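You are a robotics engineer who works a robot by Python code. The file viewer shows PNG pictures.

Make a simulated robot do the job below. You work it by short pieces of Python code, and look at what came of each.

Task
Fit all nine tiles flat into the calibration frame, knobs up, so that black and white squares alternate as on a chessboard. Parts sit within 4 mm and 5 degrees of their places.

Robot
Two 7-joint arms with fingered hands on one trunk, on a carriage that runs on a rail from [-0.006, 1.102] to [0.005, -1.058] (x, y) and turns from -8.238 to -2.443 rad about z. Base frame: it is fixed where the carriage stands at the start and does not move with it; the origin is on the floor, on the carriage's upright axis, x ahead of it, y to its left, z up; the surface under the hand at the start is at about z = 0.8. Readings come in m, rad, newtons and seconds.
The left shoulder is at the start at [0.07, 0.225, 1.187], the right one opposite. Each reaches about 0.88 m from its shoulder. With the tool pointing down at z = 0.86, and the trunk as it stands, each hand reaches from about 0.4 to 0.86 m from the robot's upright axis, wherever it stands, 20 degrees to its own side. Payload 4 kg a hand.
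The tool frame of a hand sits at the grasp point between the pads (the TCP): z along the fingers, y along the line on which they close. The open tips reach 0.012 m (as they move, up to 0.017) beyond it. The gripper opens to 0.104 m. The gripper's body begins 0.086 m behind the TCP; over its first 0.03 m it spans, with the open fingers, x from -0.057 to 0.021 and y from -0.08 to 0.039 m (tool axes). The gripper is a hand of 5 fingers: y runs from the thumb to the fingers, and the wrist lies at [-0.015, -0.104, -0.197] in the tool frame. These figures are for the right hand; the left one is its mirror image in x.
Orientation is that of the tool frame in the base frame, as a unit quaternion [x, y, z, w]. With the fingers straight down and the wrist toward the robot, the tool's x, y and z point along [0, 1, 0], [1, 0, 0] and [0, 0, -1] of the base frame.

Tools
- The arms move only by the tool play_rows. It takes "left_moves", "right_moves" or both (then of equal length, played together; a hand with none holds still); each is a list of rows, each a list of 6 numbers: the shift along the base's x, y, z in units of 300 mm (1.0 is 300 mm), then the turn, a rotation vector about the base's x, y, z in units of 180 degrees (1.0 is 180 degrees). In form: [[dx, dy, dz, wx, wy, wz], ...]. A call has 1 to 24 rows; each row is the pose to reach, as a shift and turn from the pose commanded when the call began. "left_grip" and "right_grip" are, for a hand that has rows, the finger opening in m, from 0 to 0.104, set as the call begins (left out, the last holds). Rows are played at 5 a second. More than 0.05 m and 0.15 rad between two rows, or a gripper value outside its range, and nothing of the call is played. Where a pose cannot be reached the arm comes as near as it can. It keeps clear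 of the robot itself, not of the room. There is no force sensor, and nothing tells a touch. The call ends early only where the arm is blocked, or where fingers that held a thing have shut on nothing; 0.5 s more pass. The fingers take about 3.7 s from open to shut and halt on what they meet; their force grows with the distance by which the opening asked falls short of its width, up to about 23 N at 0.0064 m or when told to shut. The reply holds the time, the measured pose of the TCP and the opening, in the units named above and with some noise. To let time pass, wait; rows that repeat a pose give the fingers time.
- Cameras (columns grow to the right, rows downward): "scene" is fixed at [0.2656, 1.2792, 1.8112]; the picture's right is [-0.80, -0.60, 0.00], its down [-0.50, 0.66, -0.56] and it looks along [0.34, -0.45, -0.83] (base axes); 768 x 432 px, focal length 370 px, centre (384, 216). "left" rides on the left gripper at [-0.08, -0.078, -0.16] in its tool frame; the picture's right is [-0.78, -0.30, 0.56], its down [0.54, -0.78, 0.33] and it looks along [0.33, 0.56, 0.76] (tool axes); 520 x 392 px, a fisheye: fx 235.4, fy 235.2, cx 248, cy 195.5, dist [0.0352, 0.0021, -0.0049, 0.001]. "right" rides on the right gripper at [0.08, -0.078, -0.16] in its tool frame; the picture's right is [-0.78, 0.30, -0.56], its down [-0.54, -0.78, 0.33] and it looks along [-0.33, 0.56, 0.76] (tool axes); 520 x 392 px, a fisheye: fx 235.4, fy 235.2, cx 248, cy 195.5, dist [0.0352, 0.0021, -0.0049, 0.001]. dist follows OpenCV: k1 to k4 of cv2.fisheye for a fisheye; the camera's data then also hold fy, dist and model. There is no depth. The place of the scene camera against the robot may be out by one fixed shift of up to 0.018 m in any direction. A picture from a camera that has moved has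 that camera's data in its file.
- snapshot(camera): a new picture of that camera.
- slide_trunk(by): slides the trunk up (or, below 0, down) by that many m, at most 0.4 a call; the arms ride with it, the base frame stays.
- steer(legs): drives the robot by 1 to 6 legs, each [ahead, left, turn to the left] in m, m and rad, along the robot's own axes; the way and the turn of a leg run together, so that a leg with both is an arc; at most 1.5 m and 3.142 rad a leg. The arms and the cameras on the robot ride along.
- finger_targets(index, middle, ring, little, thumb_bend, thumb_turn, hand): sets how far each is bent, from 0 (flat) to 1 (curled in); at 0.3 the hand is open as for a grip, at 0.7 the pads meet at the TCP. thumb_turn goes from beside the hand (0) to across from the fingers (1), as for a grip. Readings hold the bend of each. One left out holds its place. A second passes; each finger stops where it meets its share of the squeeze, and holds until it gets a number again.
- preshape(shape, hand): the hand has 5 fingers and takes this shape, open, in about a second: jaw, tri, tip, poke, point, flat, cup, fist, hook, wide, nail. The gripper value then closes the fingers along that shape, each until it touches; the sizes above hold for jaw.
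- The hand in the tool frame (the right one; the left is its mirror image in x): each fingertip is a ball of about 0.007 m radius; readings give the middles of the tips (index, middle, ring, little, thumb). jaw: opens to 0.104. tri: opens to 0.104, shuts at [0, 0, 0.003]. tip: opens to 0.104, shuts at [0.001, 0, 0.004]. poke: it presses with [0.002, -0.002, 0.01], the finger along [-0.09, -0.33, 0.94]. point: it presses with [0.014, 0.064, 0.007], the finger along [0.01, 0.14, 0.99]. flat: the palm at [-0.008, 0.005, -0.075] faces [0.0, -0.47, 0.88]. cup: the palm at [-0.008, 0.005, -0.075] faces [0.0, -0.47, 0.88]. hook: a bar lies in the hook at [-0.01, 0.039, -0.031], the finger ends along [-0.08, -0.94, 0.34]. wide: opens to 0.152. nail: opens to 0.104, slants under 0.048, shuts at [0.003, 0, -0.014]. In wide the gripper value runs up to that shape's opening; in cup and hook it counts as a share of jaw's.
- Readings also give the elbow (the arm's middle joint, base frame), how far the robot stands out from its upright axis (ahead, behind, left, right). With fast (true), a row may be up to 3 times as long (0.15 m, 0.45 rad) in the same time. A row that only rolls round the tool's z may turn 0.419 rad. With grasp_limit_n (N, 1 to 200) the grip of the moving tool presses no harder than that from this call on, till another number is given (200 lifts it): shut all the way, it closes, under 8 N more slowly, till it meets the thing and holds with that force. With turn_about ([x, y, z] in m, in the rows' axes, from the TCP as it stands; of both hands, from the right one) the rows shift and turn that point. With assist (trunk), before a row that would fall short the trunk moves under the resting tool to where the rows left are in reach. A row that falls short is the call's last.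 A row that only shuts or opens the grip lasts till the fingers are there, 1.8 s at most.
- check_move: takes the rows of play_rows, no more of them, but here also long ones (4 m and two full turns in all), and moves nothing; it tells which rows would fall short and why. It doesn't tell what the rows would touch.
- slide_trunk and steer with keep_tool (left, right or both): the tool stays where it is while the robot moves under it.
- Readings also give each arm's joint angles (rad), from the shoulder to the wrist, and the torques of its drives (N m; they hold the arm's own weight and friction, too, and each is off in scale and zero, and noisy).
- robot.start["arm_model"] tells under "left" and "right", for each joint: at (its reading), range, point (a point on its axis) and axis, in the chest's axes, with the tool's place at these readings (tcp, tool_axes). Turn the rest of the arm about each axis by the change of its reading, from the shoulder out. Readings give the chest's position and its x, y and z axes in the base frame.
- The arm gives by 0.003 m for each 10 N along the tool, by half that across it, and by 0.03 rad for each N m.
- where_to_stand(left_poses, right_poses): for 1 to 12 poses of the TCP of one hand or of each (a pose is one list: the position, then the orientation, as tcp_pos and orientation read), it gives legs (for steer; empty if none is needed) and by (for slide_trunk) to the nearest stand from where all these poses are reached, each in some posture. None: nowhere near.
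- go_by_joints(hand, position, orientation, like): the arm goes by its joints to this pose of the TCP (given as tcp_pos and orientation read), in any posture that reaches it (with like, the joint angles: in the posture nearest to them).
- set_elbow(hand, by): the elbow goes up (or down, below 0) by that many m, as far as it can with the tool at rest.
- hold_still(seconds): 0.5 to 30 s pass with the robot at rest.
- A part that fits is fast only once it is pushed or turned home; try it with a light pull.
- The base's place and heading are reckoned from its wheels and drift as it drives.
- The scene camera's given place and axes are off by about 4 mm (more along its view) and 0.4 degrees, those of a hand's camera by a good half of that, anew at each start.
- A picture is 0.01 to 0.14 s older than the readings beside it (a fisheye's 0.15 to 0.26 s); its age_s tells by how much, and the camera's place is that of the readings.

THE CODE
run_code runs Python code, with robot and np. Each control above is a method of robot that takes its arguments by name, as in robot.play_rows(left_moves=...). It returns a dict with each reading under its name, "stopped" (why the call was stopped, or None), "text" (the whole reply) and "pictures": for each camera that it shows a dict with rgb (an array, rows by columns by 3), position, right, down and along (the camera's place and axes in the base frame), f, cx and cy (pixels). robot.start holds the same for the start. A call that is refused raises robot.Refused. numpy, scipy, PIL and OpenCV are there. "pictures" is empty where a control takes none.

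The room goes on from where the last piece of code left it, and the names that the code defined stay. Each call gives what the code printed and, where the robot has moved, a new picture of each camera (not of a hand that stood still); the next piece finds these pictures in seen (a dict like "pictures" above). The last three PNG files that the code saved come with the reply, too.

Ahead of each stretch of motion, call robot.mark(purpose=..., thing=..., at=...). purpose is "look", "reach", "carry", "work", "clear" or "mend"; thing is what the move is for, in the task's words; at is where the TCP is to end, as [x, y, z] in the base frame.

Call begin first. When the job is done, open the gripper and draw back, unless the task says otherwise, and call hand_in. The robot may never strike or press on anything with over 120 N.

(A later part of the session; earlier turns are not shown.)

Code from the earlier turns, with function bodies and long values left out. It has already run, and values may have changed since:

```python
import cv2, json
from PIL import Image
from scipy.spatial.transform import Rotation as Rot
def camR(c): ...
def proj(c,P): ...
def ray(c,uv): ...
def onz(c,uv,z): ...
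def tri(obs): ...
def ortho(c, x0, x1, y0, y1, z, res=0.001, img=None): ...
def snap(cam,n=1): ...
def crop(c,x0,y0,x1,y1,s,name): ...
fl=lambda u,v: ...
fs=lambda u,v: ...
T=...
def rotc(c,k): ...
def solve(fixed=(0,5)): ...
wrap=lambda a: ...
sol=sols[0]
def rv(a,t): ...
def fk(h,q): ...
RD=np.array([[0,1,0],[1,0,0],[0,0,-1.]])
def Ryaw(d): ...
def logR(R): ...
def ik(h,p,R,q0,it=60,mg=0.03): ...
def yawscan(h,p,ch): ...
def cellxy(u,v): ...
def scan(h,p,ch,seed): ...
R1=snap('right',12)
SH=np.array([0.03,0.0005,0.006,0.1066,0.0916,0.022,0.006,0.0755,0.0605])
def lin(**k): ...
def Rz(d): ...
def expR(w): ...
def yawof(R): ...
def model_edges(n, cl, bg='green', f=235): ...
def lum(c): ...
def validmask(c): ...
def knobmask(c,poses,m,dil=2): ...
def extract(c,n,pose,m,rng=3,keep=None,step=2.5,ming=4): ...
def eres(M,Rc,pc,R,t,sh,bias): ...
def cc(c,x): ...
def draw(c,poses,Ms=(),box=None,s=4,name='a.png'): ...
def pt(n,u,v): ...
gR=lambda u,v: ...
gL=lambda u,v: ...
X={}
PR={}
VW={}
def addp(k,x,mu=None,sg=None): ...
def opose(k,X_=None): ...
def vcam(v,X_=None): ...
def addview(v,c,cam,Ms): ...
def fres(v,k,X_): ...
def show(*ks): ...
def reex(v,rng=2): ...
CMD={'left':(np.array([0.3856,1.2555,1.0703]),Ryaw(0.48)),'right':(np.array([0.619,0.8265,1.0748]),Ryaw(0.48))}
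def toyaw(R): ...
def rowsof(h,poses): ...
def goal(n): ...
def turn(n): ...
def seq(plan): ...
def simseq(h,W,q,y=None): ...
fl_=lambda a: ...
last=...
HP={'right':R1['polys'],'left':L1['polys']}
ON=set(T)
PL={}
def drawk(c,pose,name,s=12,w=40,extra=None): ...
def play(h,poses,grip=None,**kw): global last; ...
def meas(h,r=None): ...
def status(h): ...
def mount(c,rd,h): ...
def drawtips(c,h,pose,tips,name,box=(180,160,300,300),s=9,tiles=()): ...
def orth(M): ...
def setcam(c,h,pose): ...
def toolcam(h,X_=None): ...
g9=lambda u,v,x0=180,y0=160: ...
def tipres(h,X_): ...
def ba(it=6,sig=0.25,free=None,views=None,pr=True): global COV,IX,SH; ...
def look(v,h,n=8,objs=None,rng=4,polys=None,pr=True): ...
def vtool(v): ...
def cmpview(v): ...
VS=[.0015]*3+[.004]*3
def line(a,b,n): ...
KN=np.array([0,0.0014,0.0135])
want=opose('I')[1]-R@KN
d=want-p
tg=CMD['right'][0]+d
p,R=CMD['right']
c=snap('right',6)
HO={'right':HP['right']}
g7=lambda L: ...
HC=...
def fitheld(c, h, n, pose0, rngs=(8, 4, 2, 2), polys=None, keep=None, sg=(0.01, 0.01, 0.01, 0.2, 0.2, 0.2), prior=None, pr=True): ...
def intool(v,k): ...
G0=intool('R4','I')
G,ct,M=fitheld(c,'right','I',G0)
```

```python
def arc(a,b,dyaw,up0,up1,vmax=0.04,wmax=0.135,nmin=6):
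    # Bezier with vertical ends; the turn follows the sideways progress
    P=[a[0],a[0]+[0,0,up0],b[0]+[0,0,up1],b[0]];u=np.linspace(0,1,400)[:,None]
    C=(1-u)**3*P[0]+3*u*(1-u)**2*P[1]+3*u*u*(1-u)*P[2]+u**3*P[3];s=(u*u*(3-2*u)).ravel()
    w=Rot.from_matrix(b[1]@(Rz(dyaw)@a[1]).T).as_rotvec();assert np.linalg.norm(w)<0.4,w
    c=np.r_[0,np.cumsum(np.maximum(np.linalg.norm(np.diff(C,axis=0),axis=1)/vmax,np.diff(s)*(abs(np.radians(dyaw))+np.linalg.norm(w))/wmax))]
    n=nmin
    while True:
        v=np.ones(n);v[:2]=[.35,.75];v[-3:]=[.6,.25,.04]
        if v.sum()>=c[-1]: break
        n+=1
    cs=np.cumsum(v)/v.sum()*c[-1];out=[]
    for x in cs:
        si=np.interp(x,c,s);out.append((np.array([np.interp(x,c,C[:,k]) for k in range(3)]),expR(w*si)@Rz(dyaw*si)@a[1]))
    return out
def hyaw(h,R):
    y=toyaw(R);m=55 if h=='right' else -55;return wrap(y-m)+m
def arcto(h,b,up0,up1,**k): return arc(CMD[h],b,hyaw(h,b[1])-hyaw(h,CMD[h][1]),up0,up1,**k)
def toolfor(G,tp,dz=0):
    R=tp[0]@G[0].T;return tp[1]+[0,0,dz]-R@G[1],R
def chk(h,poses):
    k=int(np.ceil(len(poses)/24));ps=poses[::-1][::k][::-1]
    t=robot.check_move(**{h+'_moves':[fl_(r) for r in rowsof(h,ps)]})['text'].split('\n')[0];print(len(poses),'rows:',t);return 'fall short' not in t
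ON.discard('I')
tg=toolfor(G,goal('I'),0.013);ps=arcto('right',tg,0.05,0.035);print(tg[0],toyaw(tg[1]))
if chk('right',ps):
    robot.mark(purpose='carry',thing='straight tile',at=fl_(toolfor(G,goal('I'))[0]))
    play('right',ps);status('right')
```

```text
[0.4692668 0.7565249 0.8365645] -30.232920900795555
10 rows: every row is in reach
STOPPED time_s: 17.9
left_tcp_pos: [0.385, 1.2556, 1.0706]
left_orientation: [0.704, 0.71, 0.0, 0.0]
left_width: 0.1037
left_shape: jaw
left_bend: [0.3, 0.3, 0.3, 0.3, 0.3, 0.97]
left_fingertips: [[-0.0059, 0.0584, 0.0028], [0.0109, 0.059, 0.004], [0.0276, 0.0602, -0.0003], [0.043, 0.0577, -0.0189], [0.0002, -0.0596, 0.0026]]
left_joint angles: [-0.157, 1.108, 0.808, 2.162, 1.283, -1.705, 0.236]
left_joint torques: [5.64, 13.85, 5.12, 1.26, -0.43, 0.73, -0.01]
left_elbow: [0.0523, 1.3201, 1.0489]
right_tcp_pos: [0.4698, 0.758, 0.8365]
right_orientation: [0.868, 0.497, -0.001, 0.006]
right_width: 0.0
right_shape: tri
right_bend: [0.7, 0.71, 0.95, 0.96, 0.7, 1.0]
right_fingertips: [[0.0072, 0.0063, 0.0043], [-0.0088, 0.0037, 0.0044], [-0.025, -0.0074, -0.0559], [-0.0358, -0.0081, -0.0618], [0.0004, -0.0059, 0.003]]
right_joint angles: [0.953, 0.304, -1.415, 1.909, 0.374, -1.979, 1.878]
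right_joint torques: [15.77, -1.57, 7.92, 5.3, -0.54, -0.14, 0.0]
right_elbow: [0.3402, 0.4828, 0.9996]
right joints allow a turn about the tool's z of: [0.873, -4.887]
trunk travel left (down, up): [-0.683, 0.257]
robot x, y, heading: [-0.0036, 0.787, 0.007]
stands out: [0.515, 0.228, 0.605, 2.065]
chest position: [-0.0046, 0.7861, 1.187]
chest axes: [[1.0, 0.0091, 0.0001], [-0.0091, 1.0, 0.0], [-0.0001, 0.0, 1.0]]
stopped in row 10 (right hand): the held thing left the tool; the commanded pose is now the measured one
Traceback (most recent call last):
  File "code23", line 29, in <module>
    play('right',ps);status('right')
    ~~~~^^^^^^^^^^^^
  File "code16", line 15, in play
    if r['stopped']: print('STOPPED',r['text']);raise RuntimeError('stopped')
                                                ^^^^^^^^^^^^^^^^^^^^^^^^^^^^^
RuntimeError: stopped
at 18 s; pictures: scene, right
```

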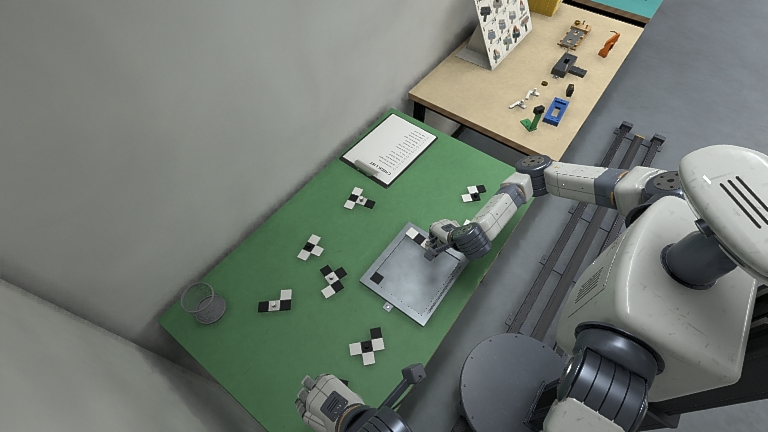

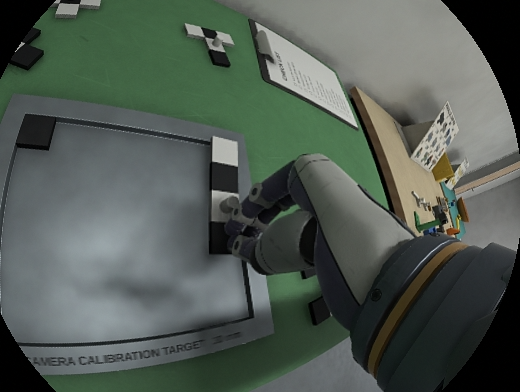

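```python
CMD['right']=meas('right')
c=snap('right',8);im=crop(c,170,110,310,290,7,'a.png');Image.fromarray((255*(im/255.)**0.65).astype(np.uint8)).save('a.png')
s=snap('scene',8);crop(s,380,205,480,290,10,'b.png');
```

```text
at 18 s; pictures: a.png, b.png
```

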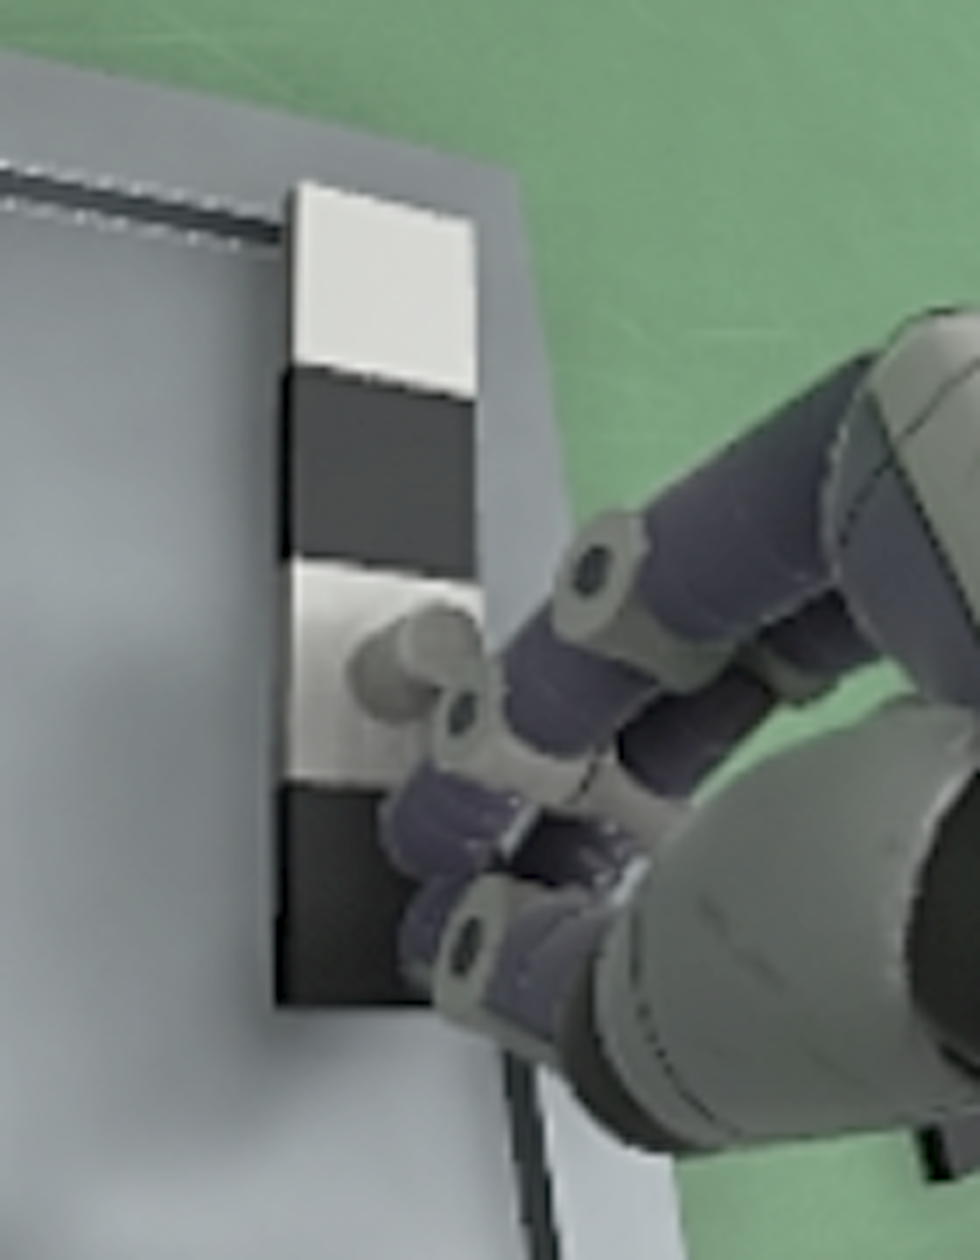

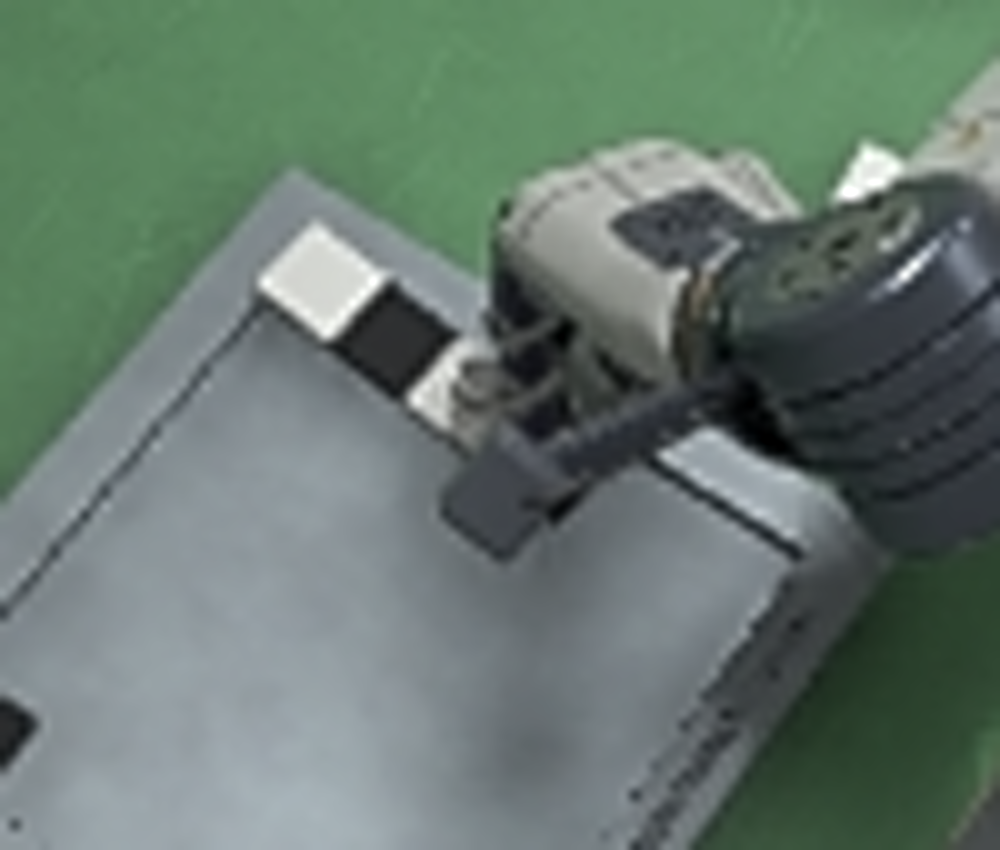

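```python
def tilepolys(c,n,pose,mg=0.002):
    R,t=pose;out=[]
    for u,v in T[n]['c']:
        P=np.array([[u*SH[0]+a*(.015+mg),v*SH[0]+b*(.015+mg),z] for a in(-1,1) for b in(-1,1) for z in(0,-SH[2])])@R.T+t
        out.append(cv2.convexHull(np.round(proj(c,P)).astype(np.int32)).reshape(-1,2))
    return out
c=look('R5','right',polys=HC['right']+[[(204,130),(244,134),(244,260),(203,260)]],objs=['frame','T5','Fw','T4']);cmpview('R5');show('sh','z','heright')
p,R=vtool('R5');Rg,tg_=goal('I');g0=(R.T@rv([0,1,0],-0.06)@Rg,R.T@(tg_+[0.033,0,0.003]-p))
Gd,ct,M=fitheld(VW['R5']['c'],'right','I',g0);draw(ct,{'I':Gd},[M],(170,110,310,290),6)
PD=(R@Gd[0],p+R@Gd[1]);print(PD[1],PD[1]-tg_,np.degrees(logR(PD[0]@Rg.T)))
draw(c,{k:opose(k) for k in VW['R5']['objs']},VW['R5']['M'].values(),(0,0,320,392),3,'b.png')
```

```text
{'R2': (329, 0.09), 'R3': (345, 0.1), 'R4': (307, 0.11), 'R5': (281, 0.13)}
R5 seen-read mm [-0.4  0.6 -0.3] mrad [3.1 2.3 3.4] | fk-read [-0.7 -1.2 -0. ] [ 2.2 -0.8 -0.3]
sh [ 30.14   0.44   6.74 105.66  90.82  21.17   7.42  75.69  60.7 ] +- [0.11 0.03 0.08 0.39 0.34 0.09 0.11 0.29 0.24]
z [804.95   5.82] +- [1.99 0.15]
heright [ 3.51  0.22 -3.59  2.24  0.05  1.12] +- [0.54 0.58 1.86 2.11 2.   2.53]
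held I N 106 res 0.11 out 0 t [15.46 30.7  21.97] normal deg [-0.04 -4.54] yaw -153.87 sd [0.24 0.37 0.72] [0.65 1.07 0.23]
[0.50379741 0.75636054 0.81429555] [0.03235937 0.00213158 0.00420561] [-2.56926496 -4.15944941 -4.39871648]
at 18 s; pictures: a.png, b.png
```

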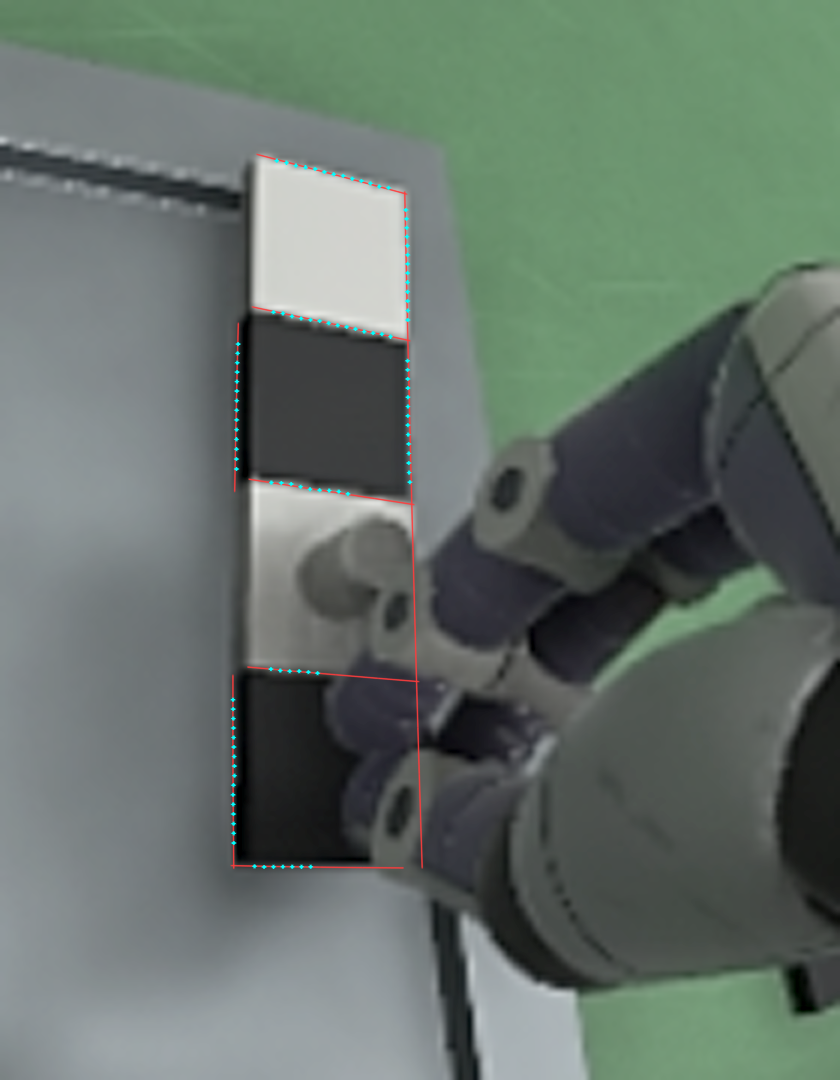

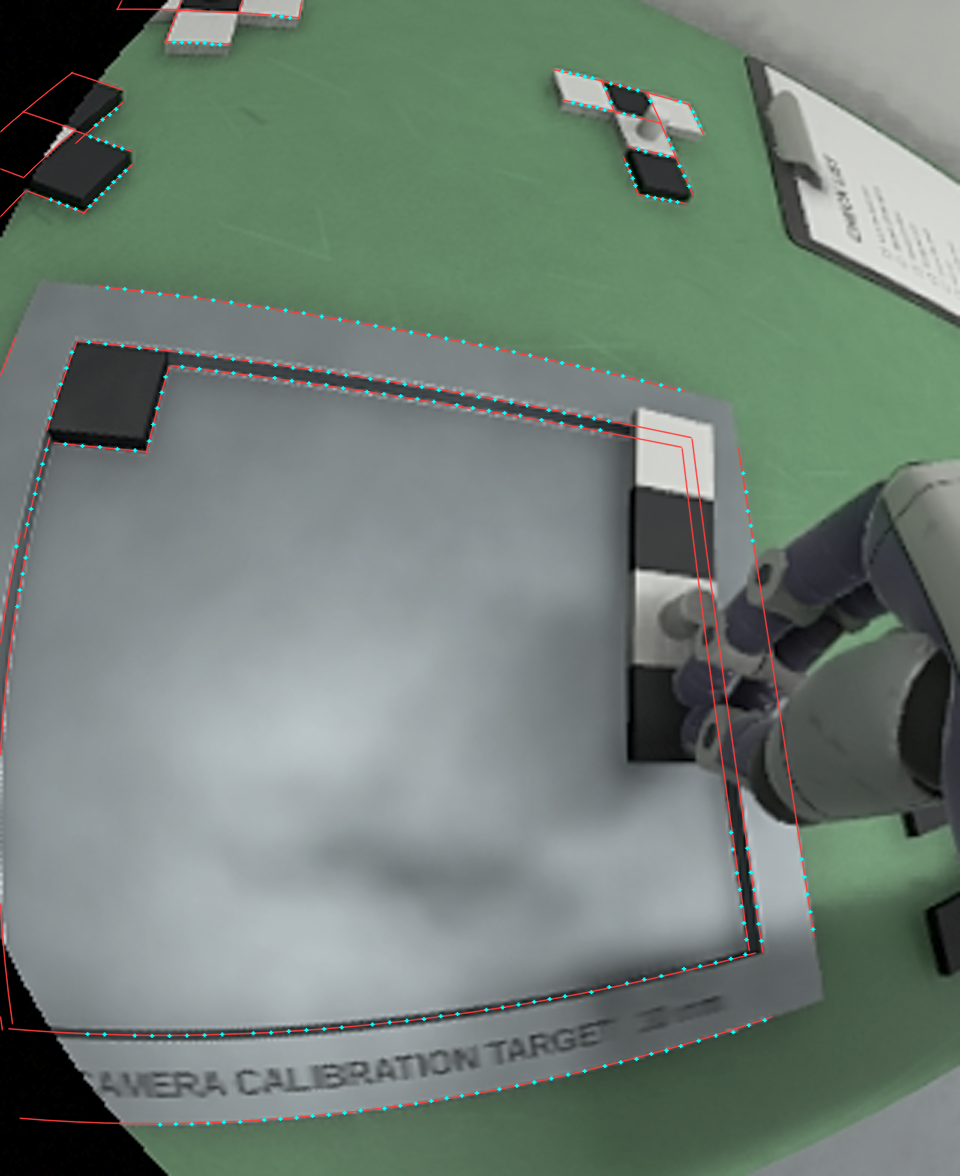

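```python
PR['sh'][1][0]=0.000005;ba(3);show('sh','z','heright','heleft')
p,R=vtool('R5');Gd,ct,M=fitheld(VW['R5']['c'],'right','I',Gd,rngs=(3,2));PD=(R@Gd[0],p+R@Gd[1])
n_=PD[0][:,2];tilt=expR(np.cross([0,0,1],n_));Rt=tilt@Ryaw(-23)
KN=np.array([0,0.0014,0.0135]);pt_=PD[1]-Rt@KN+(CMD['right'][0]-p)*0.5;print(pt_,CMD['right'][0]-p)
robot.mark(purpose='mend',thing='straight tile that slipped',at=fl_(pt_))
a=CMD['right'];hv=(pt_+n_*0.022,Rt)
ps=[(a[0]+[0,0,.012],a[1])]+line((a[0]+[0,0,.016],a[1]),hv,7)
play('right',ps,grip=0.032);status('right')
c=look('R6','right',polys=HO['right']+tilepolys(setcam(R1,'right',meas('right')),'I',PD,0.005),objs=['frame','T5','Fw','T4']);cmpview('R6')
p,R=vtool('R6');Gd,ct,M=fitheld(VW['R6']['c'],'right','I',(R.T@PD[0],R.T@(PD[1]-p)),polys=HO['right']);print(p+R@Gd[1]-PD[1])
```

```text
{'R2': (329, 0.09), 'R3': (345, 0.1), 'R4': (307, 0.11), 'R5': (281, 0.13)}
sh [ 30.     0.44   6.71 105.22  90.45  21.09   7.39  75.38  60.46] +- [0.   0.03 0.08 0.12 0.11 0.04 0.1  0.12 0.12]
z [806.39   5.78] +- [1.58 0.15]
heright [ 3.47  0.08 -4.2   1.92  0.2   1.32] +- [0.54 0.57 1.79 2.09 1.99 2.52]
heleft [ 0.95  0.16  4.54 -1.78 -0.29  2.13] +- [1.47 1.34 1.93 2.98 2.9  3.03]
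held I N 106 res 0.11 out 0 t [16.   29.93 20.66] normal deg [-0.02 -4.54] yaw -153.89 sd [0.24 0.37 0.71] [0.62 1.08 0.23]
[0.50135294 0.75793349 0.8291691 ] [ 0.00032557 -0.00031029  0.00016796]
t 19.6 tcp [0.4989 0.7566 0.8512] err mm [-0.9 -2.4  0.1] deg [-0.1   0.24 -0.04] w 0.0328 tips [[0.0081, 0.0222, 0.0042], [-0.0096, 0.023, 0.0032], [0.0, -0.0246, 0.0029]] 
 q [1.014, 0.319, -1.442, 1.888, 0.34, -1.892, 1.752] tq [16.81, -0.87, 7.6, 5.28, -0.83, -0.08, 0.06] elb [0.349, 0.4775, 1.0141] chest z 1.1869
{'R3': (345, 0.1), 'R4': (307, 0.12), 'R5': (281, 0.12), 'R6': (325, 0.1)}
R6 seen-read mm [-1.   1.4 -1.3] mrad [ 6.9 -0.6 -9.3] | fk-read [-0.3  1.3 -1. ] [-0.   0.7  1.3]
held I N 103 res 0.13 out 4 t [ 1.56  2.85 33.69] normal deg [ 1.52 -0.5 ] yaw -160.33 sd [0.24 0.2  0.58] [0.54 1.38 0.22]
[-0.00001281 -0.00006474  0.00078807]
at 20 s; pictures: scene, right
```

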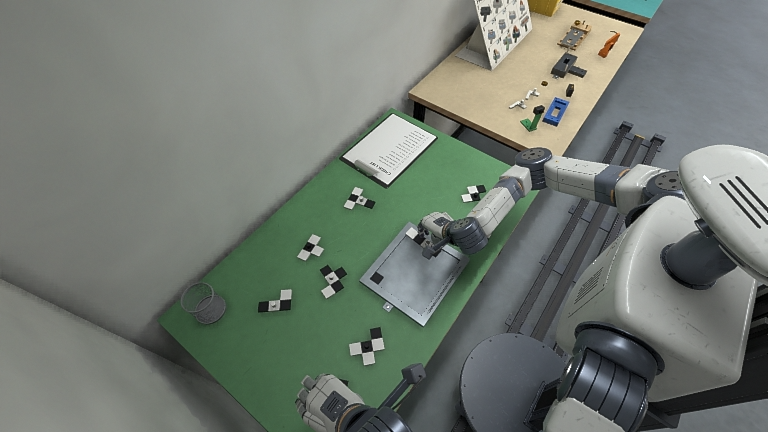

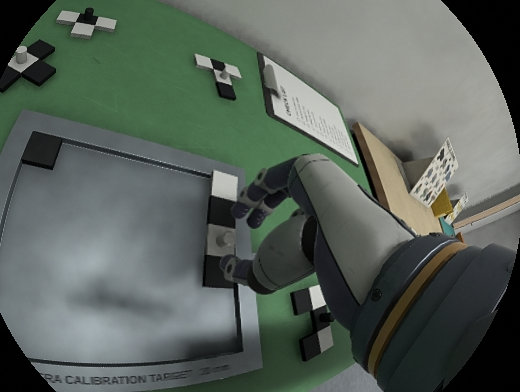

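```python
d=R@(Gd[1]-KN);print(d)
play('right',line(CMD['right'],(CMD['right'][0]+d,CMD['right'][1]),4));status('right')
c=snap('right',6);G1,ct,M=fitheld(c,'right','I',(Gd[0],KN),polys=HO['right'])
assert np.linalg.norm(G1[1]-KN)<0.003
play('right',[CMD['right']],grip=0.005,grasp_limit_n=5);status('right');print(last['right_bend'])
c=snap('right',6);G,ct,M=fitheld(c,'right','I',G1);draw(ct,{'I':G},[M],(170,140,310,310),7)
```

```text
[ 0.00329274 -0.00002504 -0.02002872]
t 20.6 tcp [0.5026 0.759  0.8313] err mm [-0.5  0.   0.2] deg [0.05 0.21 0.06] w 0.0328 tips [[0.0081, 0.0222, 0.0042], [-0.0096, 0.023, 0.0032], [0.0, -0.0246, 0.0029]] 
 q [1.002, 0.319, -1.475, 1.85, 0.323, -1.841, 1.772] tq [16.06, -1.24, 7.76, 5.11, -0.88, -0.16, 0.05] elb [0.3477, 0.4758, 1.0123] chest z 1.1867
held I N 105 res 0.14 out 4 t [-0.65  0.34 15.66] normal deg [ 1.84 -0.44] yaw -161.14 sd [0.22 0.17 0.51] [0.44 1.02 0.23]
t 22.0 tcp [0.5025 0.759  0.8313] err mm [-0.6  0.   0.2] deg [0.05 0.21 0.06] w 0.0099 tips [[0.0072, 0.0095, 0.0038], [-0.0081, 0.0104, 0.0027], [-0.0002, -0.0109, 0.0025]] 
 q [1.002, 0.319, -1.475, 1.85, 0.323, -1.841, 1.772] tq [16.31, -0.93, 7.85, 5.23, -0.76, -0.25, 0.03] elb [0.3477, 0.4758, 1.0123] chest z 1.1867
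[0.68, 0.67, 0.98, 0.99, 0.66, 1.0]
held I N 89 res 0.10 out 1 t [-1.28  1.66 13.65] normal deg [ 0.27 -0.15] yaw -160.70 sd [0.31 0.18 0.69] [0.54 1.2  0.31]
at 22 s; pictures: scene, right, a.png
```

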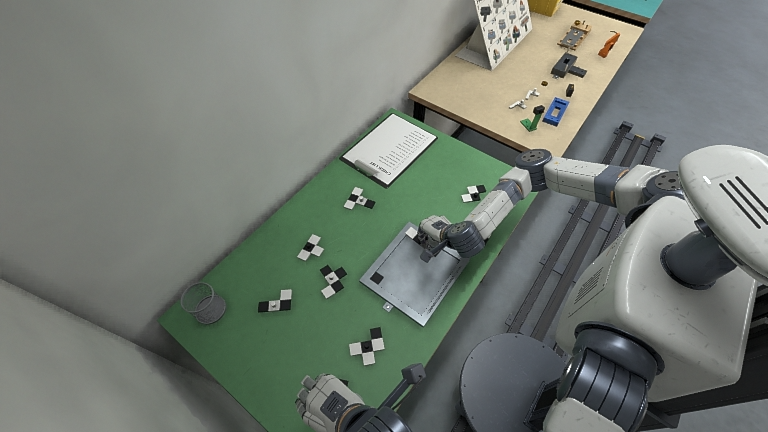

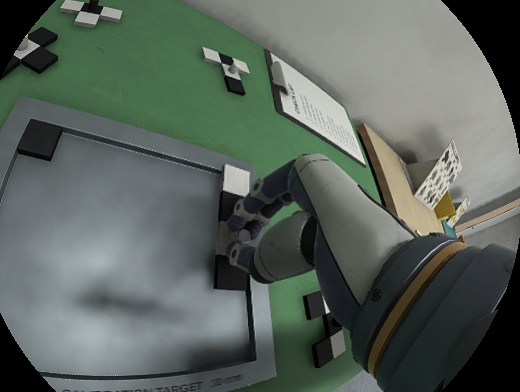

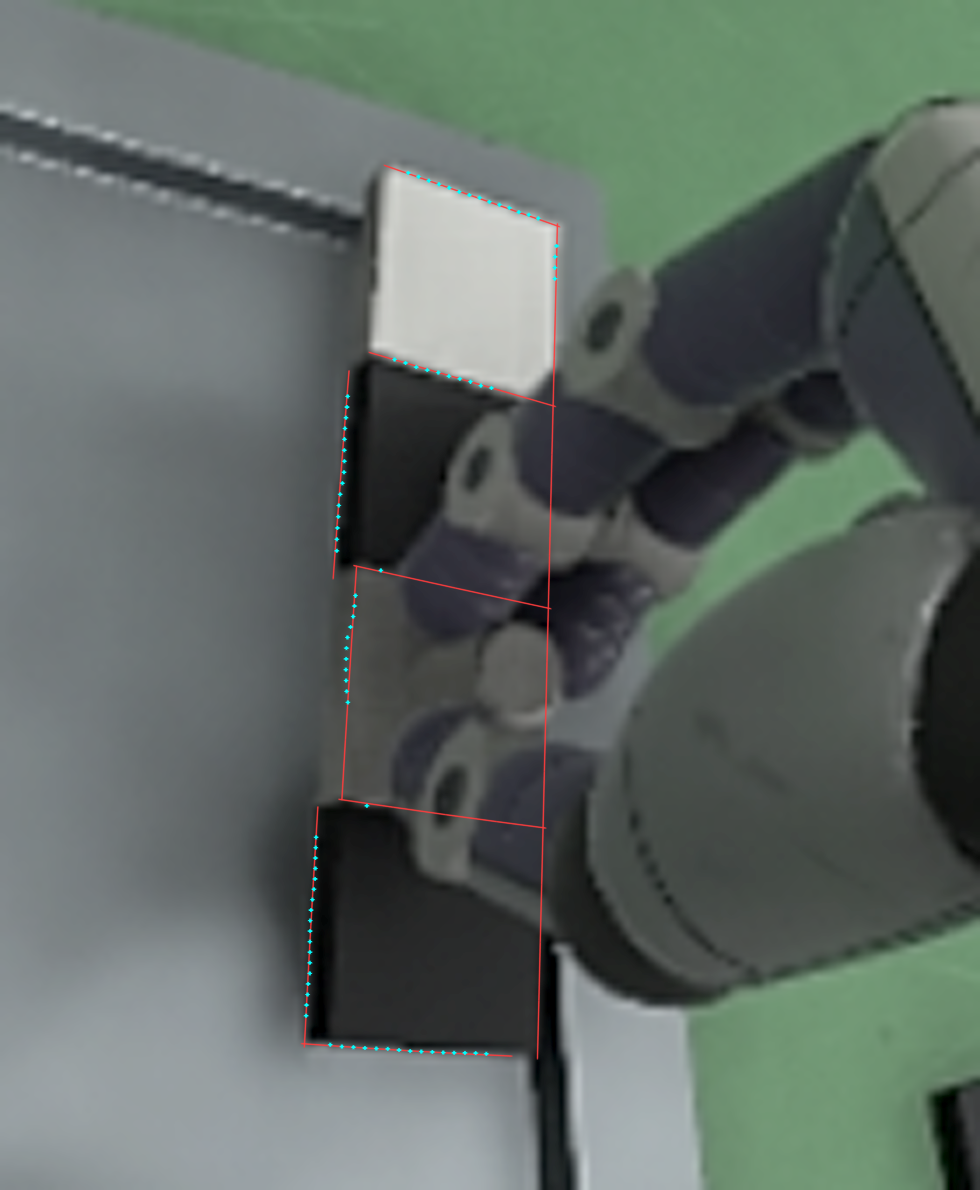

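```python
for v in('R2','R3','R4','R5','R6'): PR['v'+v]=(np.zeros(6),np.array([.003]*3+[.007]*3))
VS=[.0008]*3+[.0025]*3
def fused(h):
    p,R=meas(h);pc,Rc=CMD[h];return (p+pc)/2,expR(logR(Rc@R.T)/2)@R
def look(v,h,n=8,objs=None,rng=4,polys=None,pr=False,c=None):
    c=setcam(c or snap(h,n),h,fused(h));c['polys']=polys or HO[h];c['rd']=last;c['cmd']=CMD.get(h);addview(v,c,h,{});VW[v]['objs']=objs or (list(ON)+['frame']+list(PL.values()))
    reex(v,rng);ba(4,free=['v'+v],views=[v],pr=False);reex(v);ba(2,pr=pr);return vcam(v)
NV=[6]
def newv(h): NV[0]+=1;return h[0].upper()+str(NV[0])
def relerr(pose,tp):
    return (pose[1]-tp[1])*1e3,np.degrees(logR(pose[0]@tp[0].T))
def lookheld(h,n,G,tp=None,keep=None,rngs=(5,3,2,2),name='a.png'):
    c=snap(h,8);G,ct,M=fitheld(c,h,n,G,rngs=rngs,keep=keep);v=newv(h)
    cv=look(v,h,c=c,polys=HC[h]+tilepolys(ct,n,G,0.003));p,R=vtool(v);W=(R@G[0],p+R@G[1]);e=relerr(W,tp or goal(n))
    print(v,'tile-goal mm',e[0].round(2),'deg',e[1].round(2),'| seen-cmd',((p-CMD[h][0])*1e3).round(1),np.degrees(logR(R@CMD[h][1].T)).round(2))
    if name: draw(ct,{n:G},[M],(150,130,330,320) if h=='right' else (166,130,346,320),6,name)
    return G,W,v
G,Wt,v=lookheld('right','I',G,name=None)
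def settle(ps): return ps+[ps[-1]]*2
tg=toolfor(G,goal('I'),0.011);tg=(tg[0]+[0,0.001,0],tg[1])
robot.mark(purpose='carry',thing='straight tile',at=fl_(toolfor(G,goal('I'))[0]))
play('right',settle(arcto('right',tg,0.012,0.004)));status('right')
G,Wt,v=lookheld('right','I',G)
```

```text
held I N 88 res 0.10 out 2 t [-1.28  1.66 13.64] normal deg [ 0.29 -0.14] yaw -160.71 sd [0.31 0.18 0.69] [0.55 1.26 0.3 ]
R7 tile-goal mm [33.53  2.06  4.92] deg [-2.82 -4.04 -4.05] | seen-cmd [-0.3  0.1 -0.1] [0.1  0.12 0.04]
t 23.7 tcp [0.47   0.7567 0.8373] err mm [-0.1 -0.6  0.1] deg [ 0.03  0.07 -0.05] w 0.0096 tips [[0.0072, 0.0095, 0.0038], [-0.0075, 0.0116, 0.0044], [-0.0002, -0.0109, 0.0025]] 
 q [0.974, 0.379, -1.44, 1.976, 0.382, -1.84, 1.742] tq [15.63, -1.05, 7.74, 5.29, -0.74, -0.12, 0.05] elb [0.3365, 0.4546, 1.0088] chest z 1.1867
held I N 90 res 0.13 out 5 t [-1.3   1.55 13.63] normal deg [0.45 1.77] yaw -161.90 sd [0.28 0.18 0.59] [0.58 0.92 0.28]
R8 tile-goal mm [-0.88  0.44 11.12] deg [ 0.41  1.8  -1.3 ] | seen-cmd [-0.4 -0.6  0. ] [-0.04 -0.07 -0.09]
at 24 s; pictures: scene, right, a.png
```

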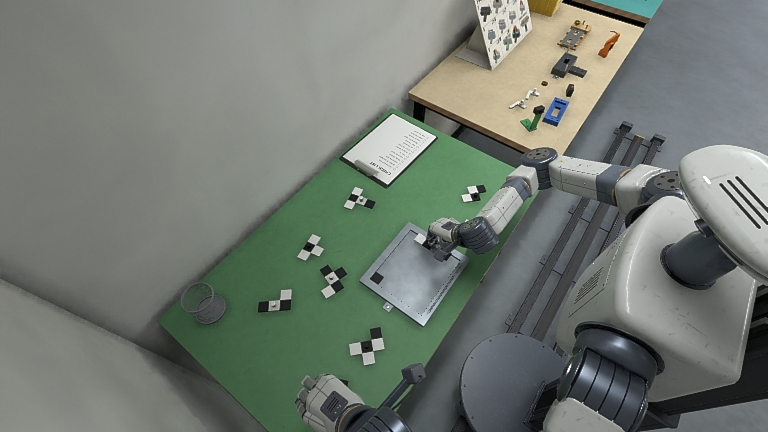

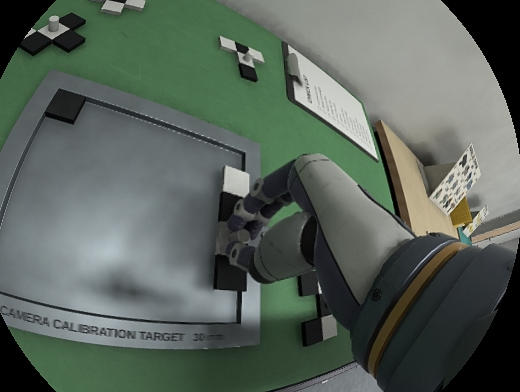

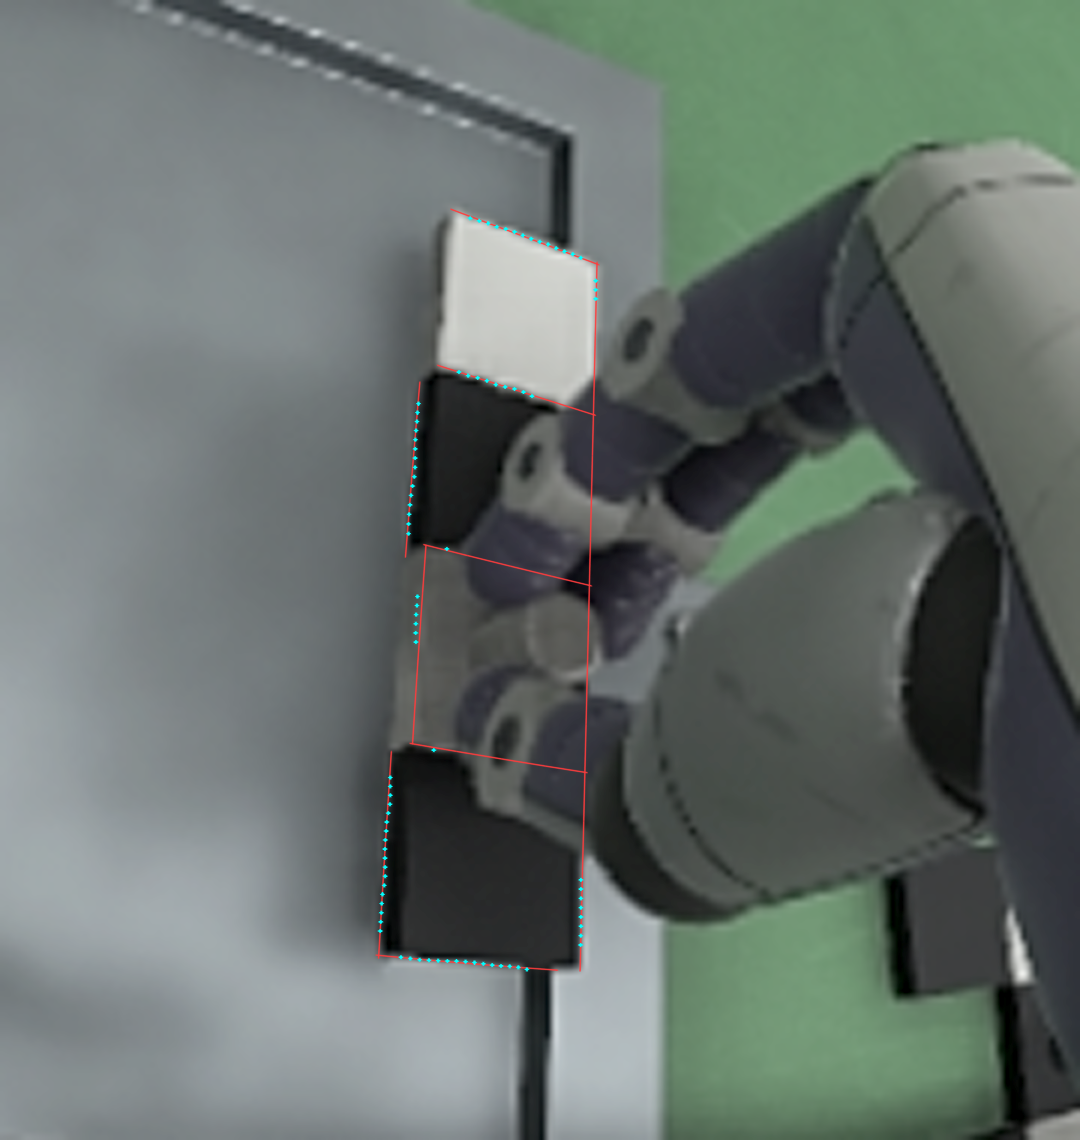

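```python
def servo(h,v,Wt,tp,off=(0,0,0),tiltgain=1.0):
    p,R=vtool(v);w=logR(tp[0]@Wt[0].T);w[:2]*=tiltgain;D=expR(w);pn=tp[1]+np.array(off)+D@(p-Wt[1]);pc,Rc=VW[v]['c']['cmd']
    return pc+pn-p,D@Rc
h='right';g=goal('I')
a=servo(h,v,Wt,g,(0,.0012,.009));b=servo(h,v,Wt,g,(0,.0012,.003));e=servo(h,v,Wt,g,(0,0,0.0003))
play(h,settle(line(CMD[h],a,2)+[b]+line(b,e,2)));status(h)
G,Wt,v=lookheld(h,'I',G)
```

```text
t 25.2 tcp [0.4703 0.7565 0.8261] err mm [-0.2 -0.4 -0.3] deg [ 0.17  0.26 -0.2 ] w 0.0096 tips [[0.0072, 0.0095, 0.0038], [-0.0075, 0.0116, 0.0044], [-0.0002, -0.0109, 0.0025]] 
 q [0.958, 0.387, -1.468, 1.974, 0.333, -1.805, 1.744] tq [15.22, -0.19, 7.36, 4.94, -0.72, -0.2, 0.02] elb [0.3335, 0.4535, 1.003] chest z 1.1867
held I N 101 res 0.13 out 14 t [-1.18  1.56 12.93] normal deg [2.1  1.38] yaw -162.13 sd [0.39 0.2  0.87] [0.62 1.2  0.33]
R9 tile-goal mm [-0.14  0.9   1.08] deg [-1.39  0.38 -0.32] | seen-cmd [-0.4  0.1  0.1] [ 0.26  0.18 -0.14]
at 25 s; pictures: scene, right, a.png
```

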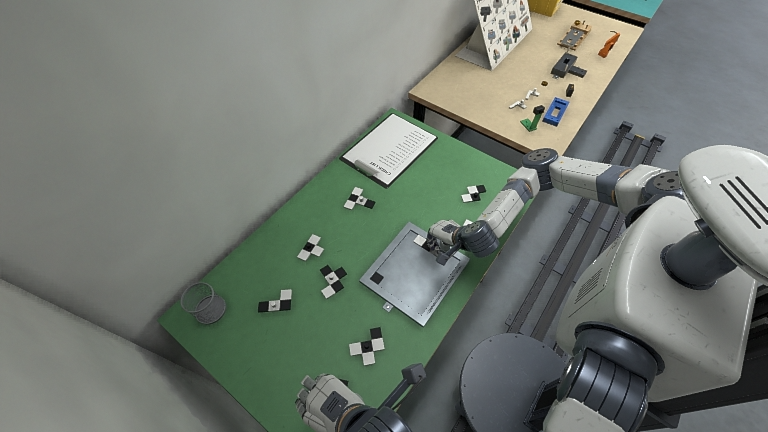

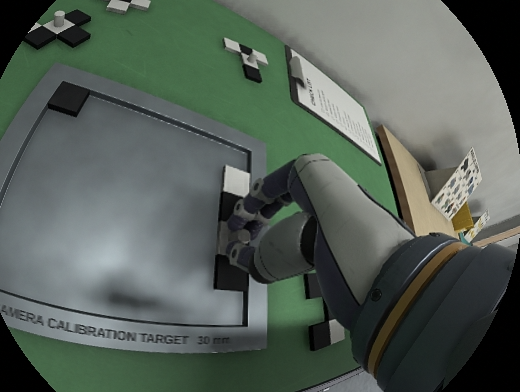

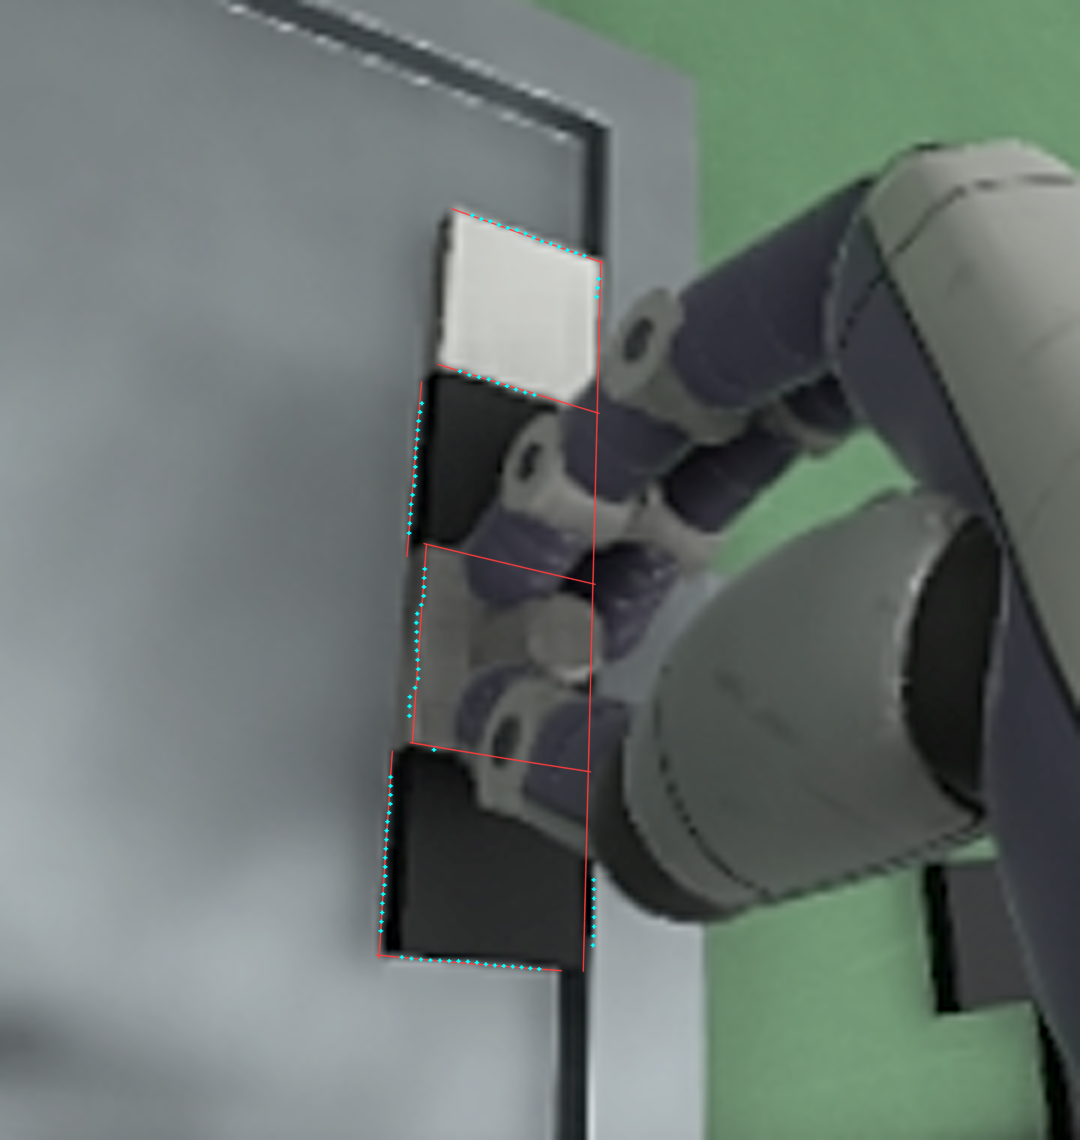

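```python
def occupied(extra=()):
    o={(0,5)}
    for n in list(PL)+list(extra): o|=set(sol[n][2])
    return o
def keepfor(n,low=True):
    occ=occupied()
    if n=='frame': return lambda kind,nb,pol: nb is None or nb not in occ
    k,(u0,v0),_=sol[n]
    def keep(kind,nb,pol):
        if nb is None: return True
        if kind=='wside' and T[n]['w'] and abs(nb[0])+abs(nb[1])==1 and n not in PL: return False
        if not low: return True
        a,b=rotc([nb],k)[0];q=(u0+a,v0+b);blocked=q in occ or not(0<=q[0]<7 and 0<=q[1]<6)
        return (not blocked) or (kind=='top' and pol==-1)
    return keep
def reex(v,rng=2):
    V=VW[v];c=vcam(v);P={k:opose(k) for k in V.get('objs',V['M'])};m=knobmask(c,P,validmask(c),2)
    V['M']={k:M for k in P for M in [extract(c,k.split('@')[0],P[k],m,rng,keep=keepfor(k.split('@')[0]) if (k=='frame' or '@' in k) else None)] if M is not None}
G,ct,M=fitheld(VW[v]['c'],h,'I',G,rngs=(2,2),keep=keepfor('I'));p,R=vtool(v);Wt=(R@G[0],p+R@G[1]);print(relerr(Wt,goal('I')))
```

```text
held I N 75 res 0.10 out 0 t [-1.48  1.6  13.61] normal deg [0.09 1.38] yaw -161.87 sd [0.4  0.2  0.89] [0.61 1.76 0.34]
(array([-0.16681696,  0.61029882,  0.39875684]), array([ 0.51641545, -0.22833621, -0.03267836]))
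at 25 s; pictures: none, as the robot has not moved
```

```python
e=servo(h,v,Wt,goal('I'),(0,-.0003,0),tiltgain=0)
play(h,[e])
robot.mark(purpose='clear',thing='straight tile',at=fl_(e[0]))
play(h,[e],grip=0.03);status(h)
def placed(n,h,rng=3):
    k=n+'@';g=goal(n);addp(k,[*g[1][:2],np.radians(yawof(g[0]))],sg=[.003,.003,.05]);PL[n]=k
    v=newv(h);c=look(v,h,rng=rng);p,R=vtool(v);Ro,t=opose(k)
    Gf,ct,M=fitheld(VW[v]['c'],h,n,(R.T@Ro,R.T@(t-p)),rngs=(4,2,2),polys=HO[h],keep=keepfor(n));e=relerr((R@Gf[0],p+R@Gf[1]),goal(n));print('free fit',e[0].round(2),e[1].round(2))
    report();draw(c,{k:opose(k) for k in VW[v]['M']},VW[v]['M'].values(),(0,20,340,392) if h=='right' else (160,20,520,392),3);return v
def report():
    for n,k in PL.items():
        e=relerr(opose(k),goal(n));print('  placed',n,e[0][:2].round(2),round(e[1][2],2))
v=placed('I',h)
```

```text
t 27.2 tcp [0.4709 0.7554 0.827 ] err mm [ 0.2 -0.6  1. ] deg [ 0.17  0.26 -0.33] w 0.0313 tips [[0.0082, 0.0216, 0.0047], [-0.0084, 0.022, 0.0041], [0.0001, -0.0234, 0.003]] 
 q [0.958, 0.389, -1.468, 1.974, 0.333, -1.803, 1.744] tq [15.47, -0.83, 7.98, 5.49, -0.72, -0.14, 0.05] elb [0.3344, 0.4524, 1.0026] chest z 1.1867
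held I N 98 res 0.13 out 2 t [-1.25  1.4  13.46] normal deg [0.26 1.32] yaw -161.91 sd [0.25 0.18 0.54] [0.46 0.82 0.24]
free fit [ 0.39 -0.18  0.17] [ 0.29 -0.24 -0.1 ]
  placed I [ 0.52 -0.25] -0.2
Traceback (most recent call last):
  File "code31", line 14, in <module>
    v=placed('I',h)
  File "code31", line 10, in placed
    report();draw(c,{k:opose(k) for k in VW[v]['M']},VW[v]['M'].values(),(0,20,340,392) if h=='right' else (160,20,520,392),3);return v
             ~~~~^^^^^^^^^^^^^^^^^^^^^^^^^^^^^^^^^^^^^^^^^^^^^^^^^^^^^^^^^^^^^^^^^^^^^^^^^^^^^^^^^^^^^^^^^^^^^^^^^^^^^^^^^^^^^
  File "code10", line 118, in draw
    for A,B,nr,pol,kind,nb in model_edges(n,R.T@(np.array(c['position'])-t),f=c['f']):
                              ~~~~~~~~~~~^^^^^^^^^^^^^^^^^^^^^^^^^^^^^^^^^^^^^^^^^^^^
  File "code10", line 41, in model_edges
    t=T[n];cs=set(t['c'])
      ~^^^
KeyError: 'I@'
at 27 s; pictures: scene, right
```

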